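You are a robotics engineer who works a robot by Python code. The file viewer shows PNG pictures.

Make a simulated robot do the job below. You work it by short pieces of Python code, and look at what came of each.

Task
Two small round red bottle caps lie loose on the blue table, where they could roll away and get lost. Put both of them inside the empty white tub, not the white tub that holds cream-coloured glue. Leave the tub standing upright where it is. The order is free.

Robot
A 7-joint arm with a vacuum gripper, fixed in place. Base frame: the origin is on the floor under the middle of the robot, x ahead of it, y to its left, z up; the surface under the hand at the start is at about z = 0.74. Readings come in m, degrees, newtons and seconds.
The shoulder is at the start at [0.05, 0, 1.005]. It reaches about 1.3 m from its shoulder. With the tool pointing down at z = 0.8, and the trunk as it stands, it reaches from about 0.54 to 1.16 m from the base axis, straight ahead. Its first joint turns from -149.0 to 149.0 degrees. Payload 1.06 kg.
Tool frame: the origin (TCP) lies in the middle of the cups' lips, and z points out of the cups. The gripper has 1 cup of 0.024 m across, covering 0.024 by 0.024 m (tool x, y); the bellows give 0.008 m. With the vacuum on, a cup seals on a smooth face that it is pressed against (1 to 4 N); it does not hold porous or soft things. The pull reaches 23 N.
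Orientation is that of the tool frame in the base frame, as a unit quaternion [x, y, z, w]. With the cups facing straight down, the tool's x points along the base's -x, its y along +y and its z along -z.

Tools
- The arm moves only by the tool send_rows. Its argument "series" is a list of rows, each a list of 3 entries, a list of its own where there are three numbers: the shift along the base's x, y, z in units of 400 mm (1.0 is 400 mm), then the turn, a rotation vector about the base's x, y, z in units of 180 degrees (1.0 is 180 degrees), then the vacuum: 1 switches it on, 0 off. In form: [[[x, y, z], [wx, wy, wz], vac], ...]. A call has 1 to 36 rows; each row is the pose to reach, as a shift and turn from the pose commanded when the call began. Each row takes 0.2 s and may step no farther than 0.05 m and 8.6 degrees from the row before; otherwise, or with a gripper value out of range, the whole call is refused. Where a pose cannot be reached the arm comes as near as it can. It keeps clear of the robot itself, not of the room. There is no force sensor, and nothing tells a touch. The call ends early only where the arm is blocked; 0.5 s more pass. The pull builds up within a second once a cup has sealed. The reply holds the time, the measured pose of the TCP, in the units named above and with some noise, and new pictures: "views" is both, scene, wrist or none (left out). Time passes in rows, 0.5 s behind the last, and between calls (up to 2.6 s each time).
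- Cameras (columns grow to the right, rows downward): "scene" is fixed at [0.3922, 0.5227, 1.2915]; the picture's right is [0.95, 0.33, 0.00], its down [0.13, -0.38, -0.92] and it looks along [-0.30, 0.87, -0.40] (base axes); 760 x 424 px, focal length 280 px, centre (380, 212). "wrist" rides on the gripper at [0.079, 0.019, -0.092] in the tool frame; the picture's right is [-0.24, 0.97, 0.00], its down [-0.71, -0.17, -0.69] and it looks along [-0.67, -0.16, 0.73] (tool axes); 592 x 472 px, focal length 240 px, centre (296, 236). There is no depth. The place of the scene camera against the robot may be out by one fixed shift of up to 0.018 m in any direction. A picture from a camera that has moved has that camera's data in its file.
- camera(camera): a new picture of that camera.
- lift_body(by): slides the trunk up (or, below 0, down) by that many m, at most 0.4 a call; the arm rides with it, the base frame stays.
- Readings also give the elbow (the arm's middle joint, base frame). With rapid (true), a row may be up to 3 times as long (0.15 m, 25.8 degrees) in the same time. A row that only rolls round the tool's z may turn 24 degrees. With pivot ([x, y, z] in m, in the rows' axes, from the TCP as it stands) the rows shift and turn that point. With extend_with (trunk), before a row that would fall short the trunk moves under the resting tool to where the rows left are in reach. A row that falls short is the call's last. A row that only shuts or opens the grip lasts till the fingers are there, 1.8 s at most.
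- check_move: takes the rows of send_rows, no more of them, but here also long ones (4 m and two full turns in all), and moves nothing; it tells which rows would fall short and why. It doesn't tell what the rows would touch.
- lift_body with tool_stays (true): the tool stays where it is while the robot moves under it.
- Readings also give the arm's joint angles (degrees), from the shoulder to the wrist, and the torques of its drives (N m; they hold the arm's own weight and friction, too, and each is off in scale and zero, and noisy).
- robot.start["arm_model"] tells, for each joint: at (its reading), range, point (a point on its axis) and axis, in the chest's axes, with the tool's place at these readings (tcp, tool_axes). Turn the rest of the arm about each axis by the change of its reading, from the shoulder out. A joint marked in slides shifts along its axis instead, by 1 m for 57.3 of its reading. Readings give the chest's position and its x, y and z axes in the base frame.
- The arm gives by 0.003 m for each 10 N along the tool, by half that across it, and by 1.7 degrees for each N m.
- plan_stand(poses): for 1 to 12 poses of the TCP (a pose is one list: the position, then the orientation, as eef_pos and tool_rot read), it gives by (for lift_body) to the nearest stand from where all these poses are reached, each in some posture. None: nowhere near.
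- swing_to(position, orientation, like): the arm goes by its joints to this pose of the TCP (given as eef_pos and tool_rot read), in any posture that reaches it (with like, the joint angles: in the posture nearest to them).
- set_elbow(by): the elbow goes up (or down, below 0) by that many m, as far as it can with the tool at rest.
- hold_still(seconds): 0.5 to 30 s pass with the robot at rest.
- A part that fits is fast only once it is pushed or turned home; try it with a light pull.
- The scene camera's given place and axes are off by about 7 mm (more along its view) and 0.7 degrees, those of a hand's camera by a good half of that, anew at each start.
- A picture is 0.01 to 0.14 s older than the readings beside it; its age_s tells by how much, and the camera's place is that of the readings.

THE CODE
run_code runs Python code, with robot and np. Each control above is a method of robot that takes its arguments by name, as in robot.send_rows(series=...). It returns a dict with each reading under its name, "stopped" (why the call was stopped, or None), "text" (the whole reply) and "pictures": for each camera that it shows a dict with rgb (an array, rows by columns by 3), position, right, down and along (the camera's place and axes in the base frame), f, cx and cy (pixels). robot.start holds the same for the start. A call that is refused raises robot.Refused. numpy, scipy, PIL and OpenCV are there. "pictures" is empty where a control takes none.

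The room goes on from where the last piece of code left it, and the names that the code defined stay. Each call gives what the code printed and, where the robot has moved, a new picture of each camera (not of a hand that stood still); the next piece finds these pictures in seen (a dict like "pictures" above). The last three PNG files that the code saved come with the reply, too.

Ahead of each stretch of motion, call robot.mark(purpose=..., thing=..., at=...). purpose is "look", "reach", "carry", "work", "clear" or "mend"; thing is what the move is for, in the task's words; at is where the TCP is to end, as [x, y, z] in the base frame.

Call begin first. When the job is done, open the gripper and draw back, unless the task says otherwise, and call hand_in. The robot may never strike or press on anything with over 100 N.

Request:
begin()

```text
The code runs in /workdir/runs/start0.
clock: 0.0
eef_pos: [0.3148, 0.718, 1.1328]
tool_rot: [-0.001, 1.0, 0.0, -0.001]
joint angles: [-69.7, 112.8, 11.0, 9.0, 0.0, -112.8, 69.7]
joint torques: [-0.17, 16.51, 11.61, 9.57, 0.17, 0.05, 0.14]
elbow: [0.283, 0.6296, 1.2899]
trunk travel left (down, up): [-0.5, 0.21]
chest position: [-0.0007, -0.0007, 1.0039]
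chest axes: [[1.0, 0.0, 0.0], [0.0, 1.0, -0.0002], [0.0, 0.0002, 1.0]]
at 0 s; pictures: scene, wrist
```

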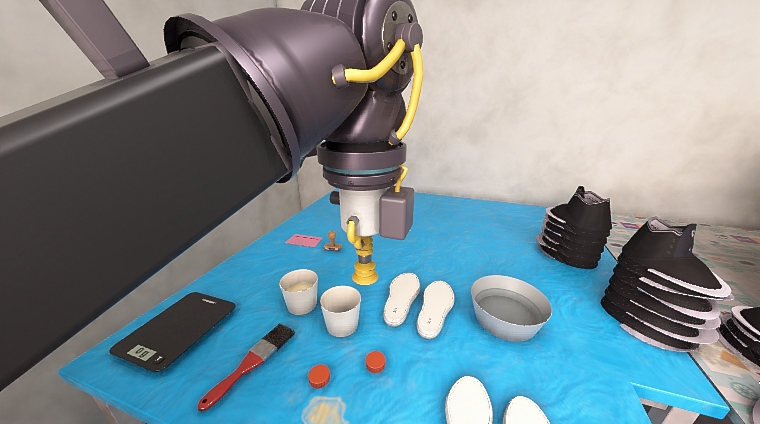

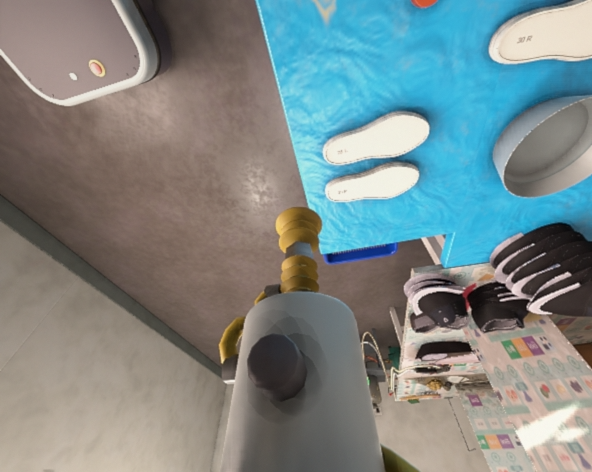

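```python
from PIL import Image
import pprint
s=robot.start
print(s.keys())
print(s['text'])
pprint.pprint(s['arm_model'])
for k,p in s['pictures'].items():
    print(k,{a:b for a,b in p.items() if a!='rgb'})
P=s['pictures']
im=Image.fromarray(P['scene']['rgb']).crop((250,240,430,424)).resize((1080,1104),Image.BICUBIC); im.save('a.png')
Image.fromarray(P['wrist']['rgb']).resize((1184,944),Image.BICUBIC).save('b.png')
```

```text
dict_keys(['stopped', 'text', 'clock', 'eef_pos', 'tool_rot', 'joint angles', 'joint torques', 'elbow', 'trunk travel left (down, up)', 'chest position', 'chest axes', 'pictures', 'arm_model'])
clock: 0.0
eef_pos: [0.3148, 0.718, 1.1328]
tool_rot: [-0.001, 1.0, 0.0, -0.001]
joint angles: [-69.7, 112.8, 11.0, 9.0, 0.0, -112.8, 69.7]
joint torques: [-0.17, 16.51, 11.61, 9.57, 0.17, 0.05, 0.14]
elbow: [0.283, 0.6296, 1.2899]
trunk travel left (down, up): [-0.5, 0.21]
chest position: [-0.0007, -0.0007, 1.0039]
chest axes: [[1.0, 0.0, 0.0], [0.0, 1.0, -0.0002], [0.0, 0.0002, 1.0]]
{'at': [-69.75, 112.8, 11.02, 8.96, 0.0, -112.79, 69.75],
 'axis': [[0.0, 0.0002, -1.0],
          [0.9382, -0.3461, -0.0001],
          [0.3191, 0.8648, 0.3876],
          [0.3191, 0.8648, 0.3876],
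          [0.3191, 0.8648, 0.3876],
          [0.9382, -0.3462, 0.0],
          [0.0, 0.0002, -1.0]],
 'point': [[0.05, -0.0002, -0.1299],
           [0.05, -0.0002, 0.0001],
           [0.2263, 0.4775, 0.2142],
           [0.2825, 0.63, 0.2825],
           [0.2825, 0.63, 0.2825],
           [0.3144, 0.7165, 0.3213],
           [0.3144, 0.7165, 0.2563]],
 'range': [[-147.0, 147.0],
           [38.0, 138.0],
           [0.0, 18.0],
           [0.0, 18.0],
           [-164.0, 164.0],
           [-115.0, 115.0],
           [-172.0, 172.0]],
 'slides': [False, False, True, True, False, False, False],
 'tcp': [0.3144, 0.7165, 0.1283],
 'tool_axes': [[-1.0, 0.0, 0.0], [0.0, 1.0, 0.0002], [0.0, 0.0002, -1.0]]}
scene {'position': array([0.3922, 0.5227, 1.2915]), 'right': array([0.9452, 0.3266, 0.    ]), 'down': array([ 0.1303, -0.377 , -0.917 ]), 'along': array([-0.2995,  0.8667, -0.3989]), 'f': 279.8, 'cx': 380.0, 'cy': 212.0, 'age_s': 0.025}
wrist {'position': array([0.2342, 0.737 , 1.2241]), 'right': array([ 2.349e-01,  9.721e-01, -7.000e-04]), 'down': array([ 0.708 , -0.1706,  0.6853]), 'along': array([ 0.6659, -0.1614, -0.7283]), 'f': 240.2, 'cx': 296.0, 'cy': 236.0, 'age_s': 0.032}
at 0 s; pictures: a.png, b.png
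```

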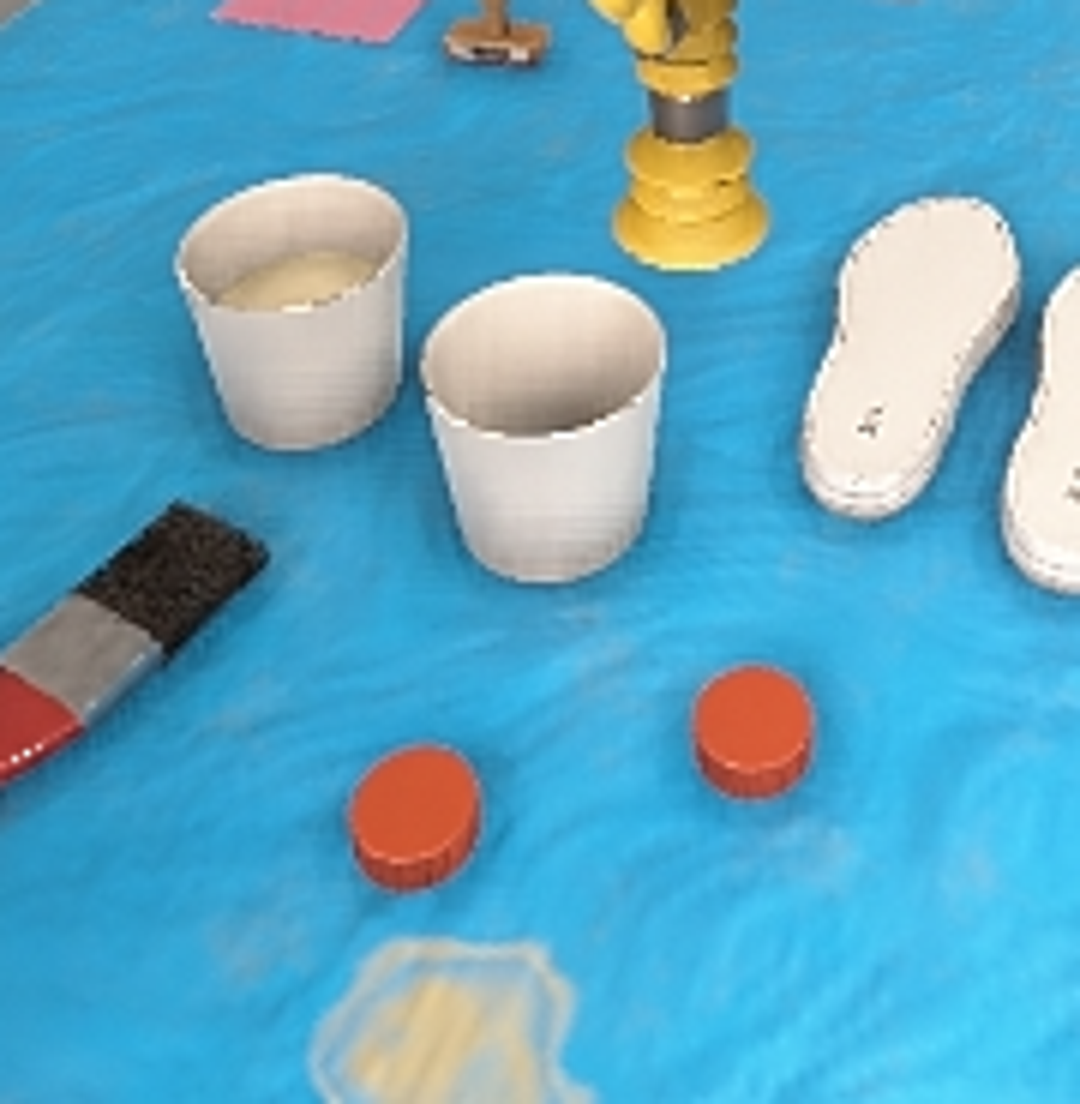

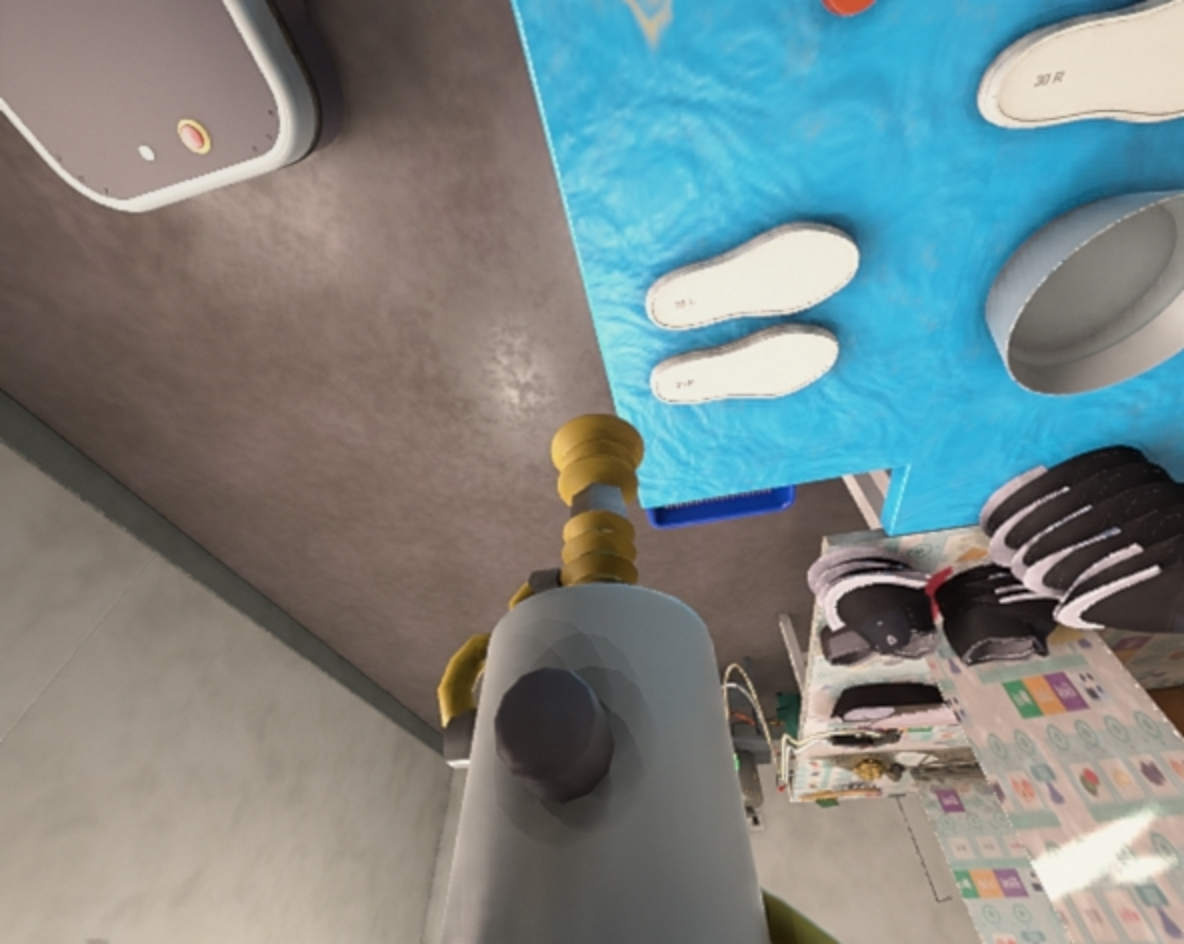

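```python
def ray(p,u,v):
    d=np.array(p['along'])+np.array(p['right'])*(u-p['cx'])/p['f']+np.array(p['down'])*(v-p['cy'])/p['f']
    return np.array(p['position']),d/np.linalg.norm(d)
def onz(p,u,v,z):
    o,d=ray(p,u,v); return o+d*(z-o[2])/d[2]
def proj(p,X):
    q=np.array(X)-p['position']; z=q@p['along']
    return np.array([p['cx']+p['f']*(q@p['right'])/z,p['cy']+p['f']*(q@p['down'])/z])
def tri(rs):
    A=np.zeros((3,3));b=np.zeros(3)
    for o,d in rs:
        M=np.eye(3)-np.outer(d,d);A+=M;b+=M@o
    X=np.linalg.solve(A,b)
    return X,[float(np.linalg.norm(np.cross(X-o,d))) for o,d in rs]
S=P['scene'];W=P['wrist']
def c(u,v): return 250+u/6,240+v/6
print('capA',onz(S,*c(415,803),.755),'capB',onz(S,*c(753,716),.755))
print('tub base front',onz(S,*c(552,583),.74))
for z in (.79,.8,.81,.82,.83):
    print(z,[onz(S,*c(*a),z).round(3) for a in [(422,370),(666,345),(560,274),(530,435)]])
print('tcp proj',proj(S,s['eef_pos']),c(691,225))
print('tcp proj w',proj(W,s['eef_pos']))
print('30R',tri([ray(S,430,320),ray(W,525,39.5)]))
print('capB', onz(W,425,-4,.755))
Image.fromarray(S['rgb']).crop((280,250,760,424)).resize((1920,696),Image.BICUBIC).save('a.png')
```

```text
capA [0.14415811 0.85618635 0.755     ] capB [0.24246876 0.92605492 0.755     ]
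tub base front [0.14029062 0.96826538 0.74      ]
0.79 [array([0.06 , 1.012, 0.79 ]), array([0.153, 1.061, 0.79 ]), array([0.087, 1.09 , 0.79 ]), array([0.121, 0.993, 0.79 ])]
0.8 [array([0.066, 1.002, 0.8  ]), array([0.158, 1.051, 0.8  ]), array([0.094, 1.079, 0.8  ]), array([0.127, 0.983, 0.8  ])]
0.81 [array([0.073, 0.993, 0.81 ]), array([0.163, 1.04 , 0.81 ]), array([0.1  , 1.068, 0.81 ]), array([0.132, 0.974, 0.81 ])]
0.82 [array([0.08 , 0.983, 0.82 ]), array([0.167, 1.029, 0.82 ]), array([0.106, 1.056, 0.82 ]), array([0.137, 0.965, 0.82 ])]
0.83 [array([0.086, 0.973, 0.83 ]), array([0.172, 1.018, 0.83 ]), array([0.112, 1.045, 0.83 ]), array([0.143, 0.955, 0.83 ])]
tcp proj [369.74517273 279.62658993] (365.1666666666667, 277.5)
tcp proj w [297.02711521 231.59158135]
30R (array([0.33871655, 1.04135874, 0.79049758]), [9.052560740888379e-05, 9.052560740895646e-05])
capB [0.2622925  0.91327747 0.755     ]
at 0 s; pictures: a.png
```

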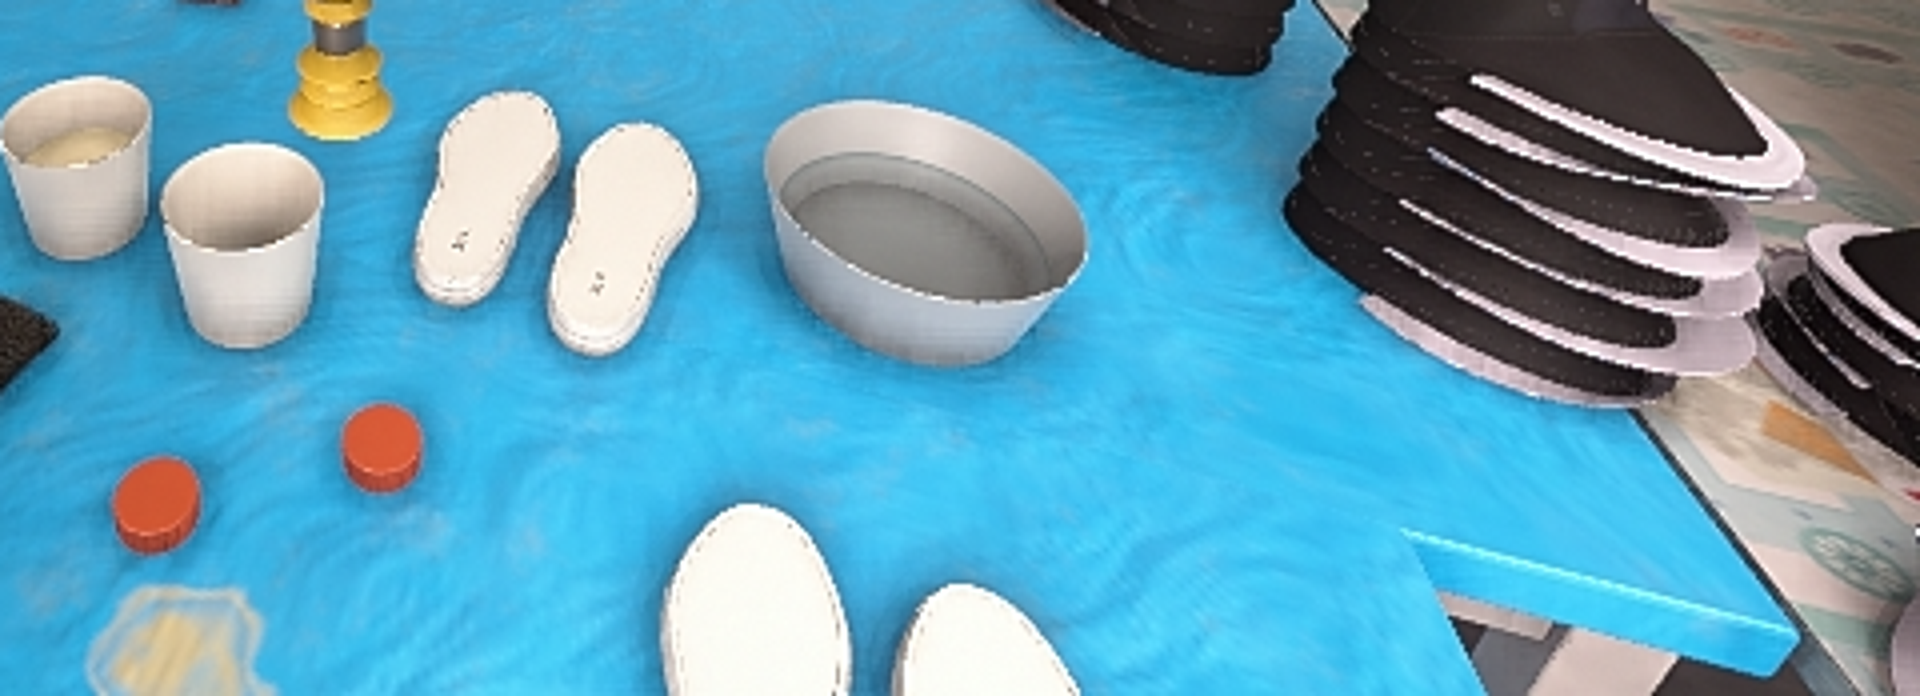

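```python
from scipy.spatial.transform import Rotation as R
from scipy.optimize import least_squares
import cv2
Image.fromarray(S['rgb']).crop((305,130,435,295)).resize((1040,1320),Image.BICUBIC).save('a.png')
def smooth_rows(p0,pts,n,yaw=0,vac=0):
    # p0: start; pts: Bezier control points (absolute), eased in and out by arc length
    C=np.array([p0]+list(pts),float)
    t=np.linspace(0,1,400)
    def bez(t):
        Q=np.repeat(C[None],len(t),0)
        while Q.shape[1]>1: Q=Q[:,:-1]*(1-t)[:,None,None]+Q[:,1:]*t[:,None,None]
        return Q[:,0]
    B=bez(t);L=np.r_[0,np.cumsum(np.linalg.norm(np.diff(B,axis=0),axis=1))]
    k=np.arange(1,n+1)/n; e=k*k*(3-2*k)
    X=bez(np.interp(e*L[-1],L,t))
    return [[list(map(float,(x-C[0])/0.4)),[0,0,float(yaw*ee/180)],vac] for x,ee in zip(X,e)]
cmd=np.array([0.3142,0.7175,1.1325])
rows=smooth_rows(cmd,[[0.17,0.835,1.0],[0.148,0.853,0.88]],12,yaw=35)
print(robot.check_move(series=rows)['text'])
q=(R.from_euler('z',35,degrees=True)*R.from_quat([0,1,0,0])).as_quat().round(4).tolist()
print(robot.plan_stand(poses=[[0.144,0.856,0.75]+q,[0.245,0.925,0.75]+q,[0.12,1.02,0.76]+q,[0.12,1.02,0.95]+q])['text'])
```

```text
every row is in reach
by: 0.0
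at 0 s; pictures: scene, wrist, a.png
```

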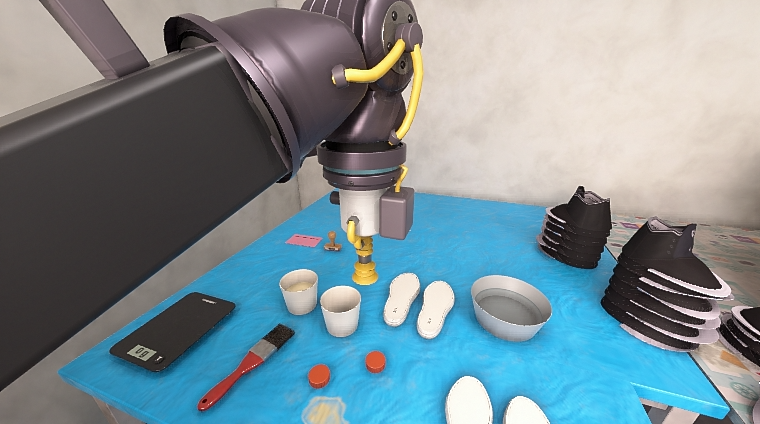

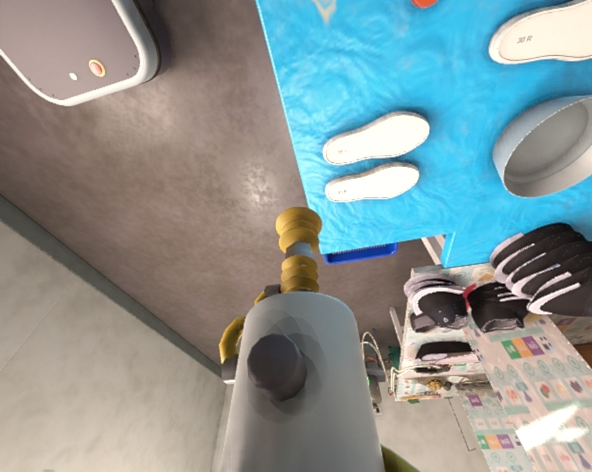

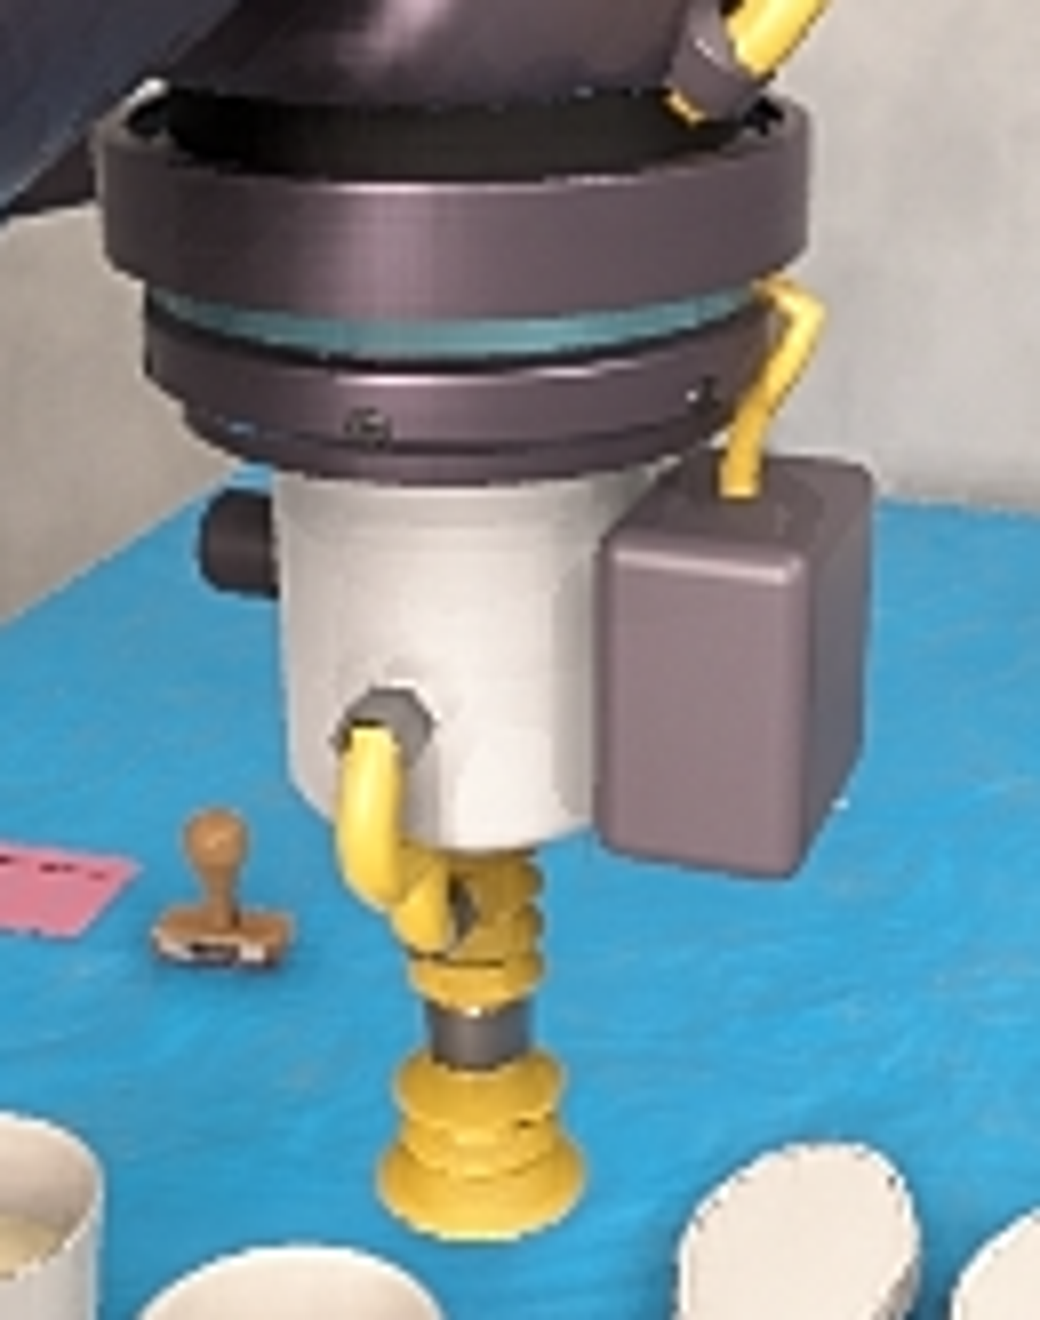

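```python
W0=W;S0=S
tgt=np.array([0.148,0.853,0.86])
rows=smooth_rows(cmd,[[0.17,0.835,1.0],tgt],12,yaw=35)
robot.mark(purpose="reach",thing="first red bottle cap",at=[0.146,0.855,0.757])
r=robot.send_rows(series=rows,views="both")
print(r['text']); cmd=tgt.copy()
r1=r
W1=robot.camera(camera='wrist')['pictures']['wrist'];S1=robot.camera(camera='scene')['pictures']['scene']
Image.fromarray(W1['rgb']).resize((1184,944),Image.BICUBIC).save('b.png')
```

```text
clock: 2.9
eef_pos: [0.1477, 0.8517, 0.8601]
tool_rot: [-0.301, 0.954, -0.001, -0.001]
joint angles: [-83.5, 93.3, 11.8, 9.9, 0.0, -93.4, 48.5]
joint torques: [0.28, 18.95, 1.99, 0.98, 0.16, 0.1, 0.18]
elbow: [0.1384, 0.7545, 1.0478]
joints allow a turn about the tool's z of: [120.0, -220.0]
trunk travel left (down, up): [-0.5, 0.21]
chest position: [-0.0007, -0.0007, 1.0039]
chest axes: [[1.0, 0.0, 0.0], [0.0, 1.0, -0.0002], [0.0, 0.0002, 1.0]]
at 3 s; pictures: scene, wrist, b.png
```

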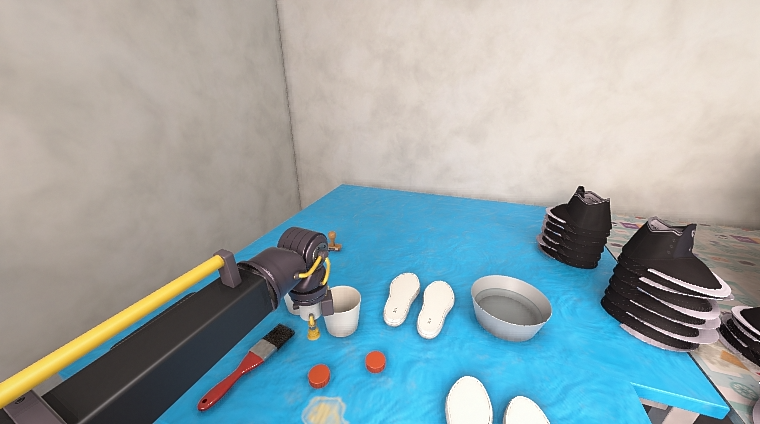

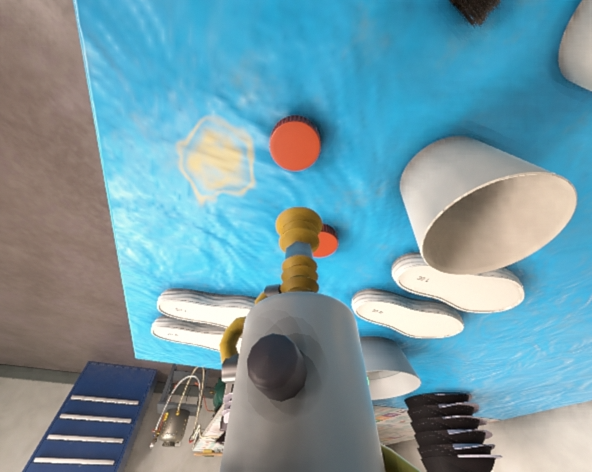

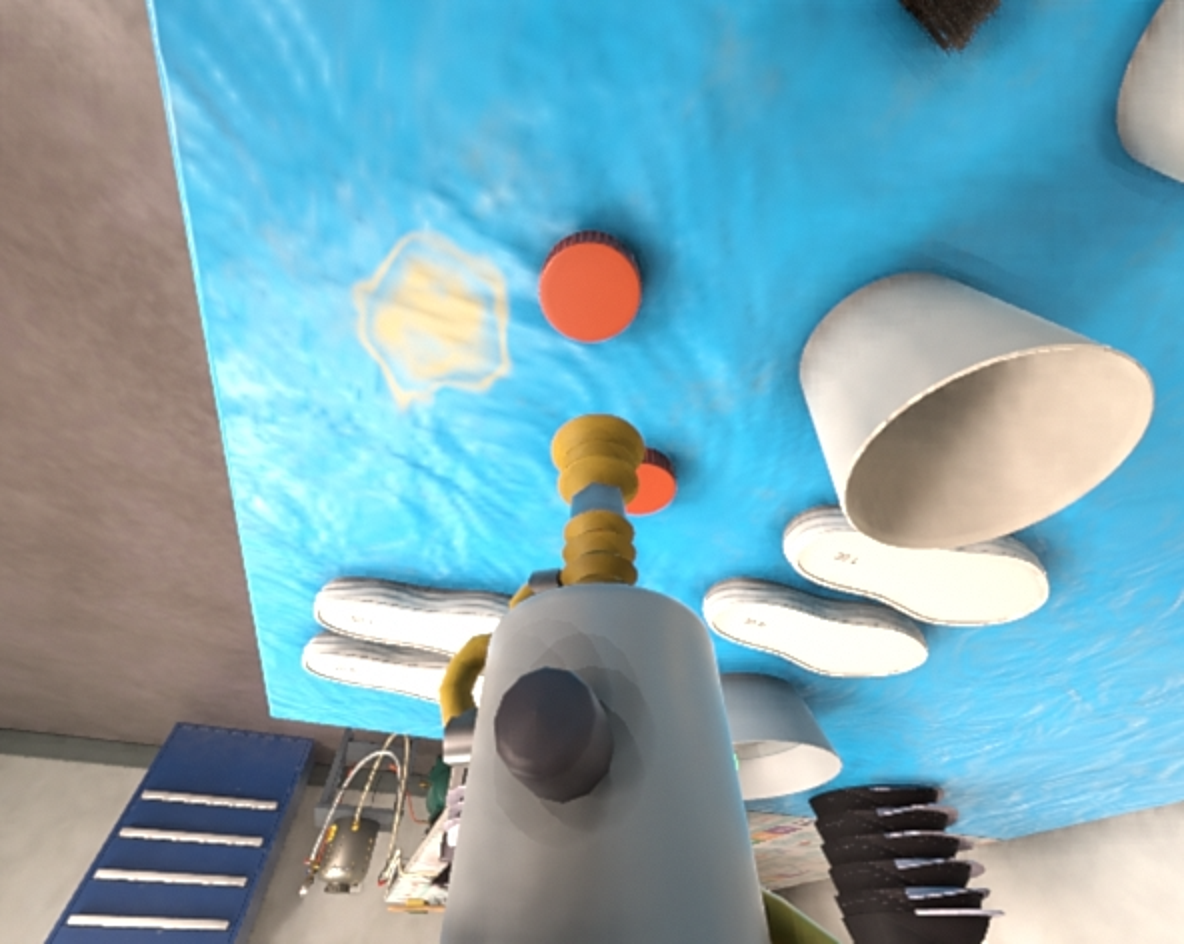

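```python
def avg(cam,n=4):
    L=[robot.camera(camera=cam)['pictures'][cam] for _ in range(n)]
    p=dict(L[0]); p['rgb']=np.mean([l['rgb'] for l in L],0).round().astype(np.uint8)
    for k in ('position','right','down','along'): p[k]=np.mean([l[k] for l in L],0)
    print(cam,np.array([l['position'] for l in L]))
    return p
W1=avg('wrist');S1=avg('scene')
def zoom(p,box,k,name):
    Image.fromarray(p['rgb']).crop(box).resize(((box[2]-box[0])*k,(box[3]-box[1])*k),Image.BICUBIC).save(name)
zoom(W1,(250,100,370,280),7,'a.png')
zoom(W1,(380,120,592,330),5,'b.png')
zoom(S1,(290,275,400,400),9,'c.png')
```

```text
wrist [[0.0717 0.8251 0.9523]
 [0.0717 0.8251 0.9523]
 [0.0717 0.8251 0.9523]
 [0.0717 0.8251 0.9523]]
scene [[0.3922 0.5227 1.2915]
 [0.3922 0.5227 1.2915]
 [0.3922 0.5227 1.2915]
 [0.3922 0.5227 1.2915]]
at 3 s; pictures: a.png, b.png, c.png
```

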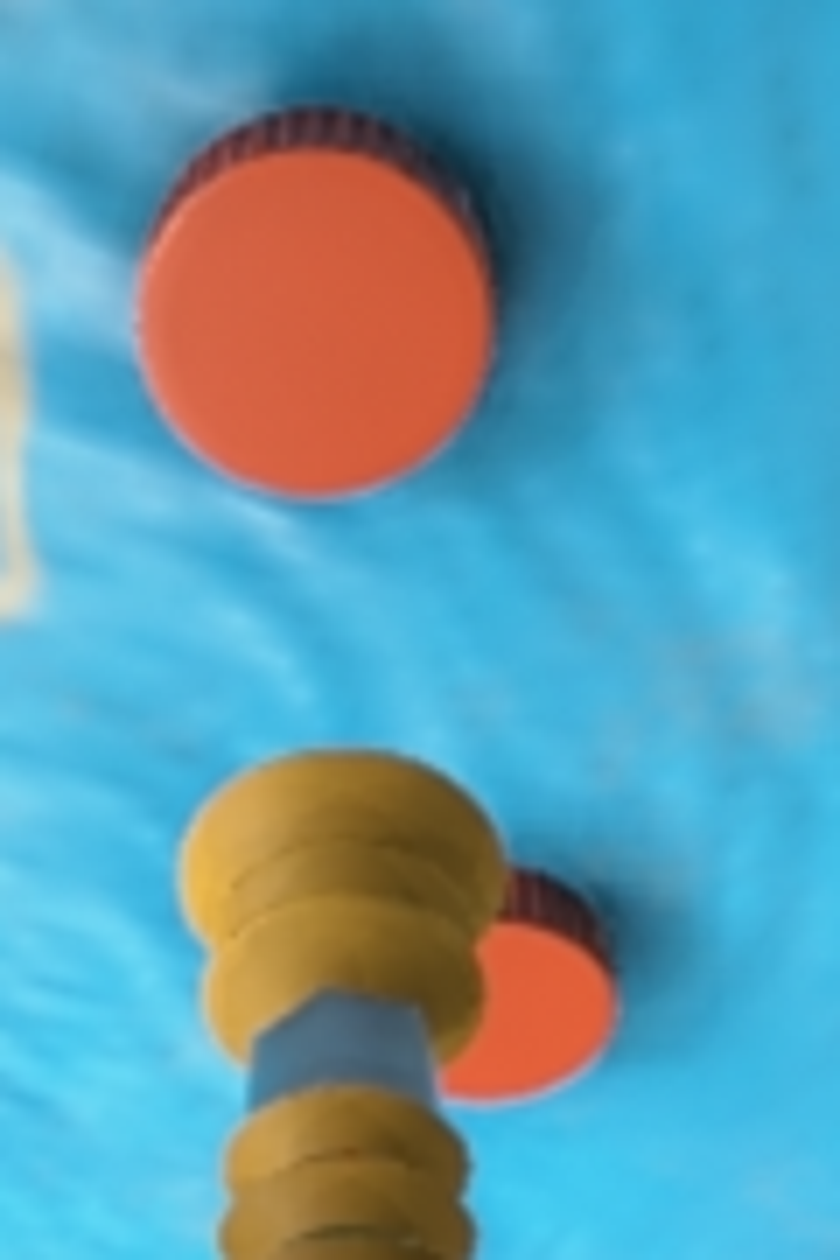

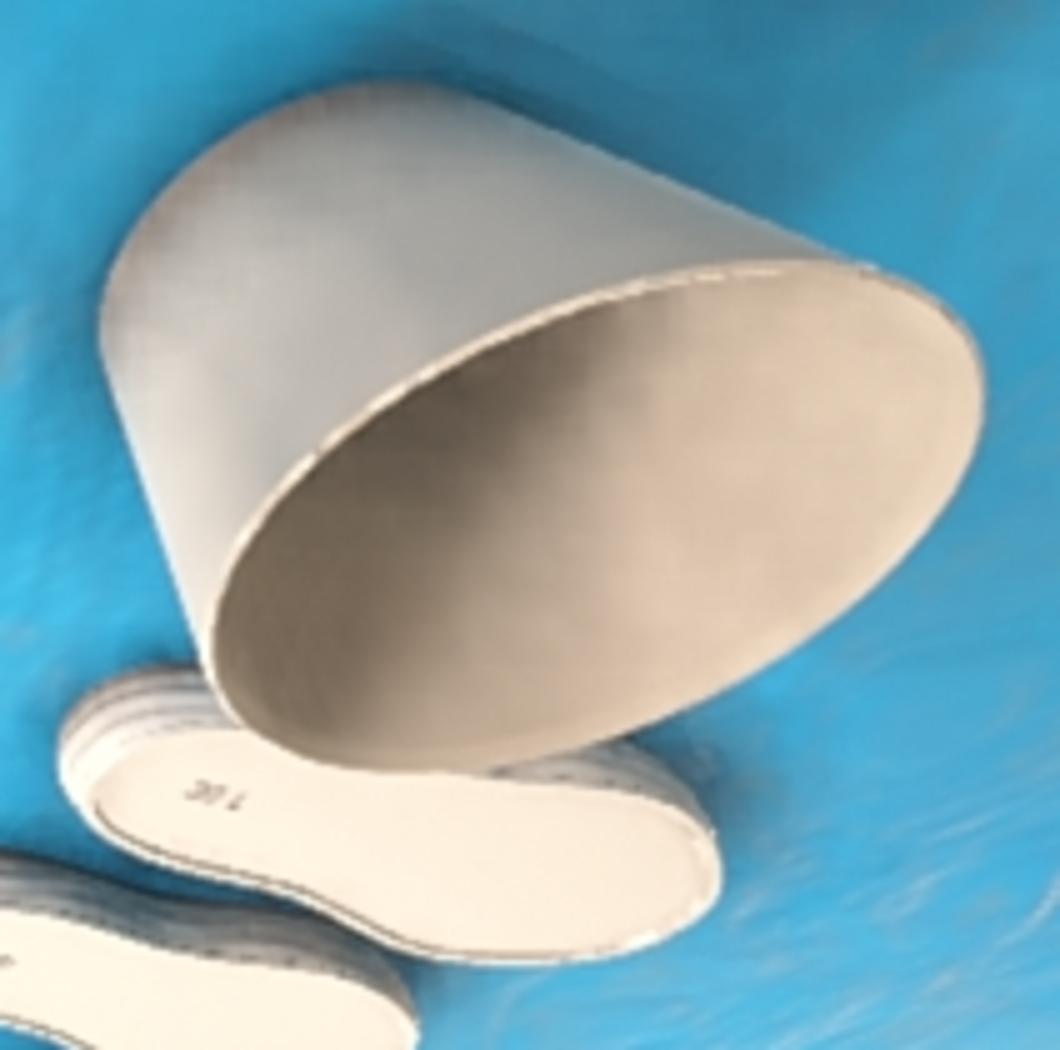

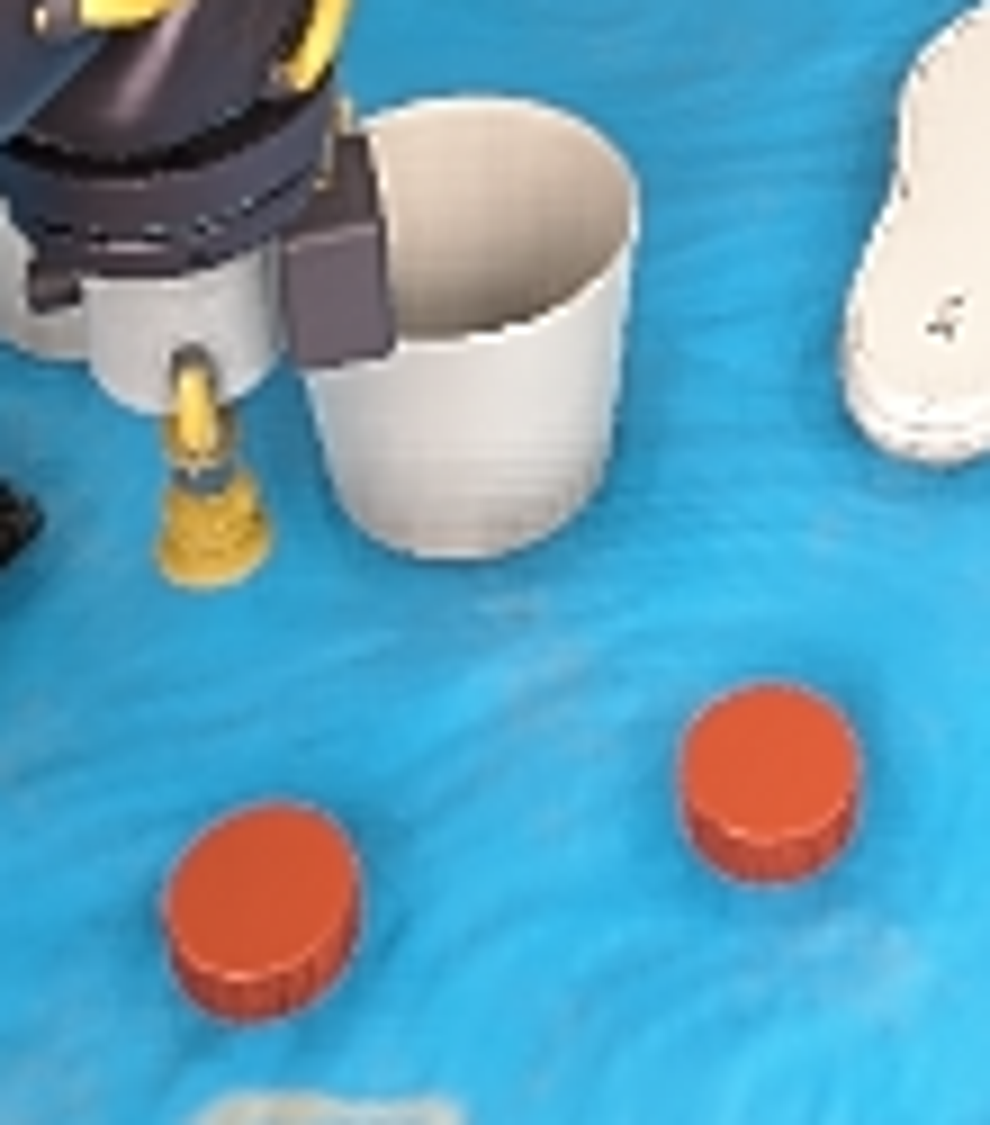

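```python
def Z(box,k,pts): return np.array(pts,float)/k+np.array(box)
def adj(p,e,mount):
    # e: 3 shift, 3 rotation, in camera axes
    M=np.c_[p['right'],p['down'],p['along']]
    M2=M@R.from_rotvec(e[3:6]).as_matrix()
    q=dict(p);q['position']=p['position']+M@e[:3];q['right'],q['down'],q['along']=M2.T
    return q
def projN(p,X):
    q=np.atleast_2d(X)-p['position'];z=q@p['along']
    return np.c_[p['cx']+p['f']*(q@p['right'])/z,p['cy']+p['f']*(q@p['down'])/z]
th=np.linspace(0,2*np.pi,181)
def circ(c,r): return np.c_[c[0]+r*np.cos(th),c[1]+r*np.sin(th),np.full(len(th),c[2])]
def cres(p,c,r,pts):
    C=projN(p,circ(c,r));out=[]
    a=C[:-1];d=C[1:]-a
    cen=C.mean(0)
    for x in pts:
        t=np.clip(((x-a)*d).sum(1)/(d*d).sum(1),0,1);N=a+d*t[:,None]
        D=np.linalg.norm(N-x,axis=1);i=D.argmin()
        out.append(D[i]*np.sign((x-N[i])@(N[i]-cen)))
    return np.array(out)
obs=dict(
 A_w1=Z((250,100),7,[(138,315),(493,315),(315,150),(315,498),(187,200),(445,203),(187,442),(440,445)]),
 Ab_w1=Z((250,100),7,[(315,104),(230,130),(400,130)]),
 B_w1=Z((250,100),7,[(500,921),(570,938),(618,1005),(575,1078),(485,1104),(445,1100)]),
 Bb_w1=Z((250,100),7,[(520,868),(570,886)]),
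 A_s=Z((290,275),9,[(166,905),(358,875),(280,802),(245,978),(200,832),(325,945)]),
 Ab_s=Z((290,275),9,[(250,1021),(200,1005),(310,1002)]),
 B_s=Z((290,275),9,[(680,765),(860,765),(772,683),(768,840),(705,708),(835,818)]),
 Bb_s=Z((290,275),9,[(765,884),(715,868),(820,868)]),
 T_w1=Z((380,120),5,[(205,650),(240,540),(320,445),(450,354),(600,288),(780,260),(900,280),(965,330),(985,400),(950,515),(850,610),(700,706),(550,757),(400,773),(300,757),(235,720)]),
 Tb_w1=Z((380,120),5,[(100,320),(125,245),(200,160),(300,97),(380,80)]),
 T_s=np.r_[Z((290,275),9,[(480,96),(400,108),(580,122),(638,200),(590,290),(500,335),(430,343)]),Z((250,240),6,[(421,372),(450,315),(455,418)])],
 Tb_s=Z((290,275),9,[(460,558),(390,548),(345,515),(540,538),(590,492)]),
 cup_w=Z((250,100),7,[(180,875),(508,872),(343,747),(230,785),(455,783)]),
 cup_s0=Z((305,130),8,[(378,1180),(586,1178),(480,1241),(410,1222),(555,1220)]),
 cup_s1=Z((290,275),9,[(157,550),(271,538),(210,588),(175,578),(252,573)]),
)
def tcp_from_cam(p):
    # nominal TCP out of the given wrist camera pose
    M=np.c_[p['right'],p['down'],p['along']]
    return p['position']+M@TCPinCam
M1=np.c_[W1['right'],W1['down'],W1['along']]
TCPinCam=M1.T@(np.array(r1['eef_pos'])-W1['position'])
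M0=np.c_[W0['right'],W0['down'],W0['along']]
print(TCPinCam,M0.T@(np.array(s['eef_pos'])-W0['position']))
def rect(p,z,x0,x1,y0,y1,res=0.001):
    xs,ys=np.meshgrid(np.arange(x0,x1,res),np.arange(y1,y0,-res))
    uv=projN(p,np.c_[xs.ravel(),ys.ravel(),np.full(xs.size,z)])-0.5
    return cv2.remap(p['rgb'],uv[:,0].reshape(xs.shape).astype('f4'),uv[:,1].reshape(xs.shape).astype('f4'),cv2.INTER_CUBIC)
ims=[rect(p,.74,0.05,0.65,0.6,1.15) for p in (W0,W1,S1)]
Image.fromarray(np.hstack(ims)).save('a.png')
```

```text
[-0.00268198 -0.00452404  0.12229602] [ 0.00052695 -0.00226169  0.12323193]
at 3 s; pictures: a.png
```

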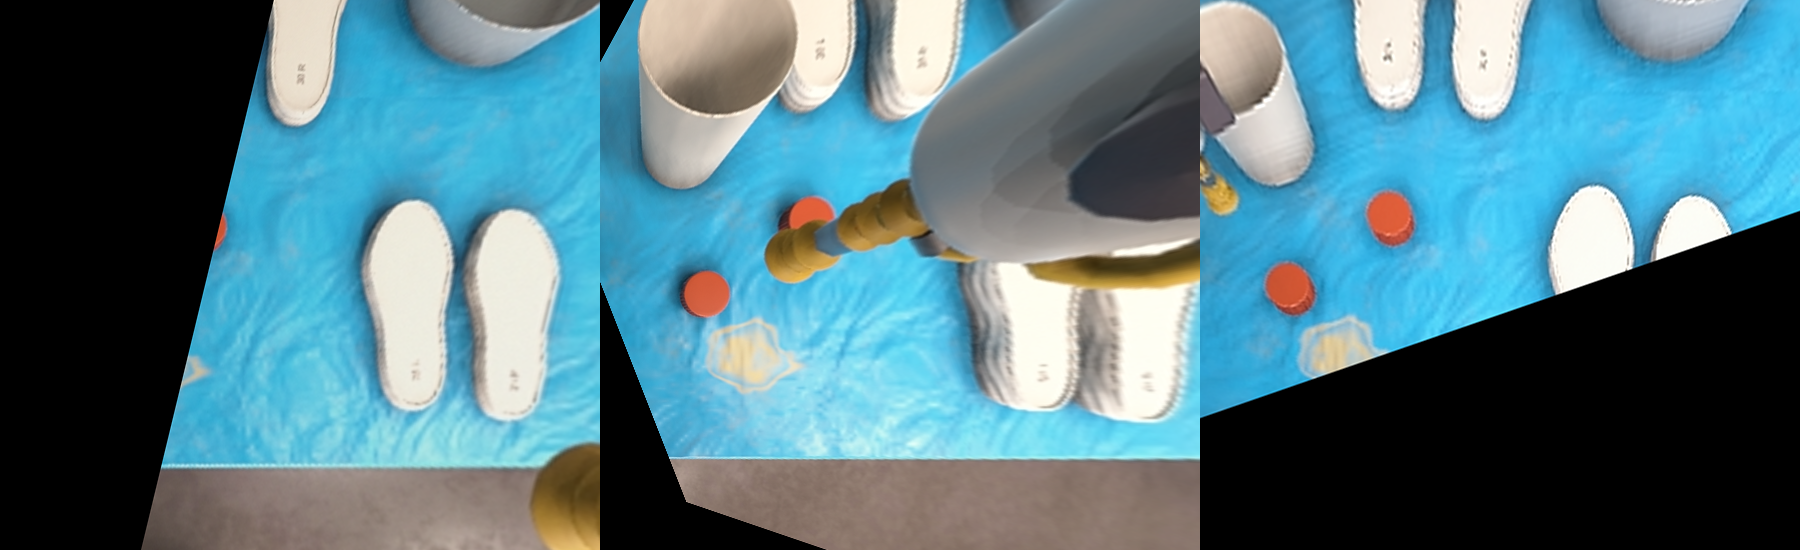

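```python
def hp(im):
    g=im.astype('f4')@np.array([.6,.3,.1],'f4'); return cv2.GaussianBlur(g,(0,0),1.2)-cv2.GaussianBlur(g,(0,0),8)
def tablemask(im):
    f=im.astype(int); return (f[...,2]>150)&(f[...,2]-f[...,0]>45)
G=[hp(i) for i in ims];Mk=[tablemask(i) for i in ims]
def matches(i,j,h=22,sr=25):
    out=[]
    for y in range(h+sr,550-h-sr,22):
        for x in range(h+sr,600-h-sr,22):
            if Mk[i][y-h-5:y+h+5,x-h-5:x+h+5].mean()<.97: continue
            res=cv2.matchTemplate(G[j][y-h-sr:y+h+sr,x-h-sr:x+h+sr],G[i][y-h:y+h,x-h:x+h],cv2.TM_CCOEFF_NORMED)
            _,mx,_,l=cv2.minMaxLoc(res)
            if mx<.62 or min(l)==0 or max(l)==2*sr: continue
            dx,dy=l[0]-sr,l[1]-sr
            if Mk[j][y+dy-h:y+dy+h,x+dx-h:x+dx+h].mean()<.97: continue
            a,b,c_=res[l[1],l[0]-1:l[0]+2];dx+=.5*(a-c_)/(a-2*b+c_)
            a,b,c_=res[l[1]-1:l[1]+2,l[0]];dy+=.5*(a-c_)/(a-2*b+c_)
            out.append((0.05+x*.001,1.15-y*.001,dx*.001,-dy*.001,mx))
    return np.array(out)
m01=matches(0,1);m12=matches(1,2);m02=matches(0,2)
np.set_printoptions(precision=4,suppress=True,linewidth=150)
print(m01,m12,m02,sep='\n\n')
```

```text
[[ 0.339   0.993  -0.0052  0.0041  0.8853]
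 [ 0.317   0.861  -0.0053  0.0052  0.9202]
 [ 0.339   0.861  -0.0052  0.0052  0.9506]
 [ 0.361   0.861  -0.0053  0.0052  0.9567]
 [ 0.383   0.861  -0.0054  0.0051  0.9081]
 [ 0.295   0.839  -0.0052  0.0053  0.8856]
 [ 0.317   0.839  -0.0052  0.0054  0.9305]
 [ 0.339   0.839  -0.0057  0.0049  0.9171]
 [ 0.361   0.839  -0.0055  0.0053  0.8691]
 [ 0.383   0.839  -0.0042  0.0059  0.82  ]
 [ 0.273   0.817  -0.0066  0.0039  0.6846]
 [ 0.295   0.817  -0.005   0.0058  0.8931]
 [ 0.317   0.817  -0.005   0.0059  0.9266]
 [ 0.339   0.817  -0.0061  0.0053  0.9164]
 [ 0.361   0.817  -0.0055  0.0052  0.8457]
 [ 0.383   0.817  -0.0041  0.0059  0.724 ]
 [ 0.295   0.795  -0.0054  0.0064  0.8416]
 [ 0.317   0.795  -0.0056  0.0057  0.7785]
 [ 0.339   0.795  -0.0069  0.005   0.7437]]

[[ 0.273   1.015  -0.0061  0.0027  0.9629]
 [ 0.295   1.015  -0.0067  0.0028  0.8376]
 [ 0.229   0.993  -0.0063  0.0032  0.8931]
 [ 0.251   0.993  -0.0059  0.003   0.9203]
 [ 0.273   0.993  -0.0055  0.0027  0.9033]
 [ 0.295   0.993  -0.0054  0.0028  0.8971]
 [ 0.317   0.993  -0.0049  0.0027  0.8659]
 [ 0.185   0.949  -0.0063  0.0032  0.9562]
 [ 0.141   0.927  -0.0067  0.0029  0.7778]
 [ 0.163   0.927  -0.0065  0.0033  0.906 ]
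 [ 0.185   0.927  -0.0063  0.0031  0.9322]
 [ 0.185   0.905  -0.0062  0.0028  0.901 ]
 [ 0.317   0.861  -0.0052  0.0015  0.8882]
 [ 0.251   0.839  -0.0052  0.0029  0.7012]
 [ 0.273   0.839  -0.0049  0.0031  0.6289]
 [ 0.119   0.795  -0.0071  0.0013  0.6427]]

[[ 0.427   1.103  -0.0097  0.0058  0.6465]
 [ 0.427   1.081  -0.0097  0.0059  0.8058]
 [ 0.427   1.059  -0.01    0.0058  0.9408]
 [ 0.449   1.059  -0.0101  0.0058  0.9407]
 [ 0.471   1.059  -0.0107  0.0055  0.9108]
 [ 0.493   1.059  -0.0113  0.0054  0.8325]
 [ 0.515   1.059  -0.0103  0.0053  0.8423]
 [ 0.559   1.059  -0.0105  0.0047  0.9038]
 [ 0.581   1.059  -0.0113  0.0044  0.8748]
 [ 0.405   1.037  -0.0112  0.0061  0.8826]
 [ 0.427   1.037  -0.0102  0.0059  0.9745]
 [ 0.449   1.037  -0.0102  0.0058  0.9701]
 [ 0.471   1.037  -0.0102  0.0056  0.9594]
 [ 0.493   1.037  -0.0109  0.0053  0.9491]
 [ 0.515   1.037  -0.0106  0.0052  0.9275]
 [ 0.537   1.037  -0.0106  0.0049  0.9473]
 [ 0.559   1.037  -0.0108  0.0048  0.9296]
 [ 0.581   1.037  -0.011   0.0049  0.9299]
 [ 0.405   1.015  -0.0103  0.0064  0.9666]
 [ 0.427   1.015  -0.0103  0.0059  0.9713]
 [ 0.449   1.015  -0.0103  0.0059  0.9718]
 [ 0.471   1.015  -0.0103  0.0057  0.9836]
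 [ 0.493   1.015  -0.0109  0.0053  0.9835]
 [ 0.515   1.015  -0.0107  0.0052  0.9725]
 [ 0.537   1.015  -0.0107  0.0052  0.9693]
 [ 0.559   1.015  -0.0107  0.0052  0.9656]
 [ 0.581   1.015  -0.0109  0.005   0.96  ]
 [ 0.339   0.993  -0.0105  0.0059  0.8991]
 [ 0.361   0.993  -0.0104  0.0061  0.9107]
 [ 0.383   0.993  -0.0105  0.0063  0.933 ]
 [ 0.405   0.993  -0.0103  0.0063  0.9661]
 [ 0.427   0.993  -0.0102  0.0061  0.9403]
 [ 0.449   0.993  -0.0102  0.0064  0.9451]
 [ 0.471   0.993  -0.0101  0.006   0.9789]
 [ 0.493   0.993  -0.01    0.0056  0.9841]
 [ 0.515   0.993  -0.0107  0.0052  0.9756]
 [ 0.537   0.993  -0.0108  0.0051  0.9599]
 [ 0.559   0.993  -0.0109  0.0051  0.9465]
 [ 0.581   0.993  -0.0111  0.005   0.9542]
 [ 0.317   0.971  -0.0101  0.0066  0.8459]
 [ 0.339   0.971  -0.01    0.0066  0.9756]
 [ 0.361   0.971  -0.0106  0.0063  0.9761]
 [ 0.383   0.971  -0.0107  0.0062  0.9698]
 [ 0.405   0.971  -0.0121  0.0076  0.7047]
 [ 0.493   0.971  -0.0093  0.0069  0.9366]
 [ 0.515   0.971  -0.0121  0.006   0.6464]
 [ 0.559   0.971  -0.0121  0.007   0.6277]
 [ 0.581   0.971  -0.0106  0.0059  0.8481]
 [ 0.317   0.949  -0.0102  0.0068  0.973 ]
 [ 0.339   0.949  -0.0102  0.0066  0.9747]
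 [ 0.361   0.949  -0.0106  0.0062  0.9702]
 [ 0.383   0.949  -0.0109  0.0066  0.913 ]
 [ 0.317   0.927  -0.0105  0.0061  0.9728]
 [ 0.339   0.927  -0.0106  0.0061  0.9737]
 [ 0.361   0.927  -0.0104  0.0065  0.9566]
 [ 0.317   0.905  -0.0107  0.0065  0.974 ]
 [ 0.339   0.905  -0.0106  0.0065  0.9783]
 [ 0.361   0.905  -0.0105  0.0063  0.9652]
 [ 0.295   0.883  -0.0103  0.0062  0.9143]
 [ 0.317   0.883  -0.0106  0.0063  0.9689]
 [ 0.339   0.883  -0.0106  0.0063  0.9717]
 [ 0.361   0.883  -0.0107  0.0059  0.9611]
 [ 0.295   0.861  -0.0104  0.0068  0.9436]
 [ 0.317   0.861  -0.0102  0.0068  0.9548]
 [ 0.339   0.861  -0.0108  0.0063  0.8561]
 [ 0.295   0.839  -0.01    0.0086  0.6716]]
at 3 s; pictures: none, as the robot has not moved
```

```python
def pairs(m,pa,pb):
    m=m[m[:,4]>.85]
    return projN(pa,np.c_[m[:,:2],np.full(len(m),.74)]),projN(pb,np.c_[m[:,:2]+m[:,2:4],np.full(len(m),.74)])
p01=pairs(m01,W0,W1);p12=pairs(m12,W1,S1);p02=pairs(m02,W0,S1)
def plane(p,uv,z):
    d=p['along']+np.outer((uv[:,0]-p['cx'])/p['f'],p['right'])+np.outer((uv[:,1]-p['cy'])/p['f'],p['down'])
    return p['position']+d*((z-p['position'][2])/d[:,2])[:,None]
tcp0=np.array([0.3142,0.7172,1.1325]);tcp1=np.array([0.1478,0.8524,0.860])
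names='zt Ax Ay Bx By hc rc Tx Ty zr rr rb rcup'.split()
x0=np.r_[[.74,.15,.855,.25,.925,.017,.02,.125,1.01,.83,.048,.038,.012],np.zeros(6+6+6+6+6)]
def unpack(x):
    g=dict(zip(names,x));n=len(names)
    ew,es,e0,e1,dt=[x[n+6*i:n+6*i+6] for i in range(5)]
    return g,ew,es,e0,e1,dt
def fun(x):
    g,ew,es,e0,e1,dt=unpack(x)
    w0=adj(W0,ew+e0,0);w1=adj(W1,ew+e1,0);sc=adj(S1,es,0)
    zt=g['zt'];zc=zt+g['hc'];r=[]
    for k,cx,cy in (('A',g['Ax'],g['Ay']),('B',g['Bx'],g['By'])):
        for cam,nm in ((w1,'w1'),(sc,'s')):
            r+=[cres(cam,(cx,cy,zc),g['rc'],obs[k+'_'+nm])/.4,cres(cam,(cx,cy,zt),g['rc'],obs[k+'b_'+nm])/.5]
    for cam,nm in ((w1,'w1'),(sc,'s')):
        r+=[cres(cam,(g['Tx'],g['Ty'],g['zr']),g['rr'],obs['T_'+nm])/.5,cres(cam,(g['Tx'],g['Ty'],zt),g['rb'],obs['Tb_'+nm])/.7]
    t0=tcp0+dt[:3];t1=tcp1+dt[3:]
    r+=[cres(w0,t0,g['rcup'],obs['cup_w'])/.7,cres(w1,t1,g['rcup'],obs['cup_w'])/.7,cres(sc,t0,g['rcup'],obs['cup_s0'])/.5,cres(sc,t1,g['rcup'],obs['cup_s1'])/.5]
    for (ua,ub),ca,cb in ((p01,w0,w1),(p12,w1,sc),(p02,w0,sc)):
        r.append(((plane(ca,ua,zt)-plane(cb,ub,zt))[:,:2]/.0007).ravel())
    r+=[ew[:3]/.003,ew[3:]/.005,es[:3]/.01,es[3:]/.01,e0[:3]/.001,e1[:3]/.001,e0[3:]/.002,e1[3:]/.002,dt/.0007,[(g['rcup']-.012)/.0004,(zt-.74)/.01]]
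    return np.concatenate(r)
sol=least_squares(fun,x0,x_scale=.001,loss='soft_l1')
g,ew,es,e0,e1,dt=unpack(sol.x)
sd=np.sqrt(np.diag(np.linalg.inv(sol.jac.T@sol.jac)))
for n,v,e in zip(names,sol.x,sd): print(n,round(v,4),round(e,4))
print(ew,es,e0,e1,dt,sep='\n');print(np.sqrt(np.mean(sol.fun**2)),np.abs(sol.fun).max())
sc=adj(S1,es,0)
# gripper's box corners
t0=tcp0+dt[:3]
for nm,uv in dict(front_r_bot=(800,878),front_l_bot=(600,855),back_r_bot=(865,745),front_r_top=(805,565),back_r_top=(870,465)).items():
    u=Z((305,130),8,[uv]); print(nm,[(plane(sc,u,t0[2]+h)[0]-t0) for h in ((.045,.05,.055) if 'bot' in nm else (.08,.085,.09))])
```

```text
zt 0.74 0.0012
Ax 0.1505 0.0009
Ay 0.8502 0.0008
Bx 0.2505 0.001
By 0.9202 0.0012
hc 0.015 0.0004
rc 0.0218 0.0001
Tx 0.1304 0.0011
Ty 0.9996 0.0014
zr 0.8247 0.0011
rr 0.0496 0.0003
rb 0.04 0.0008
rcup 0.0124 0.0002
[-0.002   0.0022 -0.0051  0.0047 -0.0044  0.0018]
[ 0.0028  0.0002 -0.0125 -0.0005  0.003  -0.0019]
[ 0.0005  0.0006  0.0002 -0.0003  0.0008  0.    ]
[-0.0009 -0.0003 -0.0005  0.0009 -0.0017  0.0003]
[-0.0002  0.0002 -0.0002  0.      0.0001  0.    ]
0.5035988182997907 3.219057358652785
front_r_bot [array([0.0363, 0.0039, 0.045 ]), array([ 0.0383, -0.0048,  0.05  ]), array([ 0.0404, -0.0136,  0.055 ])]
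front_l_bot [array([0.0141, 0.0017, 0.045 ]), array([ 0.0171, -0.007 ,  0.05  ]), array([ 0.0201, -0.0157,  0.055 ])]
back_r_bot [array([0.0356, 0.0388, 0.045 ]), array([0.0377, 0.0285, 0.05  ]), array([0.0397, 0.0183, 0.055 ])]
front_r_top [array([0.0346, 0.0072, 0.08  ]), array([ 0.0376, -0.0054,  0.085 ]), array([ 0.0406, -0.018 ,  0.09  ])]
back_r_top [array([0.0339, 0.0412, 0.08  ]), array([0.0369, 0.0265, 0.085 ]), array([0.0399, 0.0119, 0.09  ])]
at 3 s; pictures: none, as the robot has not moved
```

```python
tgt=np.array([0.1506,0.8505,0.7510])
rows=smooth_rows(cmd,[[0.1506,0.8505,0.80],tgt],7)
for rw in rows[-2:]: rw[2]=1
robot.mark(purpose="reach",thing="first red bottle cap",at=tgt.tolist())
r=robot.send_rows(series=rows,views="both");print(r['text']);cmd=tgt.copy()
W2=r['pictures']['wrist'];S2=r['pictures']['scene']
zoom(W2,(220,150,380,310),6,'a.png');zoom(S2,(280,300,400,410),8,'b.png')
w=adj(W2,ew,0)
print(projN(w,[[g['Ax'],g['Ay'],.755]]))
```

```text
clock: 4.5
eef_pos: [0.1524, 0.8498, 0.7545]
tool_rot: [-0.3, 0.954, -0.001, -0.001]
joint angles: [-83.1, 86.2, 11.8, 9.9, 0.1, -86.2, 48.2]
joint torques: [-2.98, -1.38, -0.87, -1.39, 0.51, -0.2, 0.18]
elbow: [0.1418, 0.7517, 0.954]
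joints allow a turn about the tool's z of: [120.0, -220.0]
trunk travel left (down, up): [-0.5, 0.21]
chest position: [0.0004, -0.0005, 1.0061]
chest axes: [[1.0, -0.0003, 0.0], [0.0003, 1.0, 0.0007], [0.0, -0.0007, 1.0]]
[[299.7686 224.4109]]
at 5 s; pictures: scene, wrist, a.png, b.png
```

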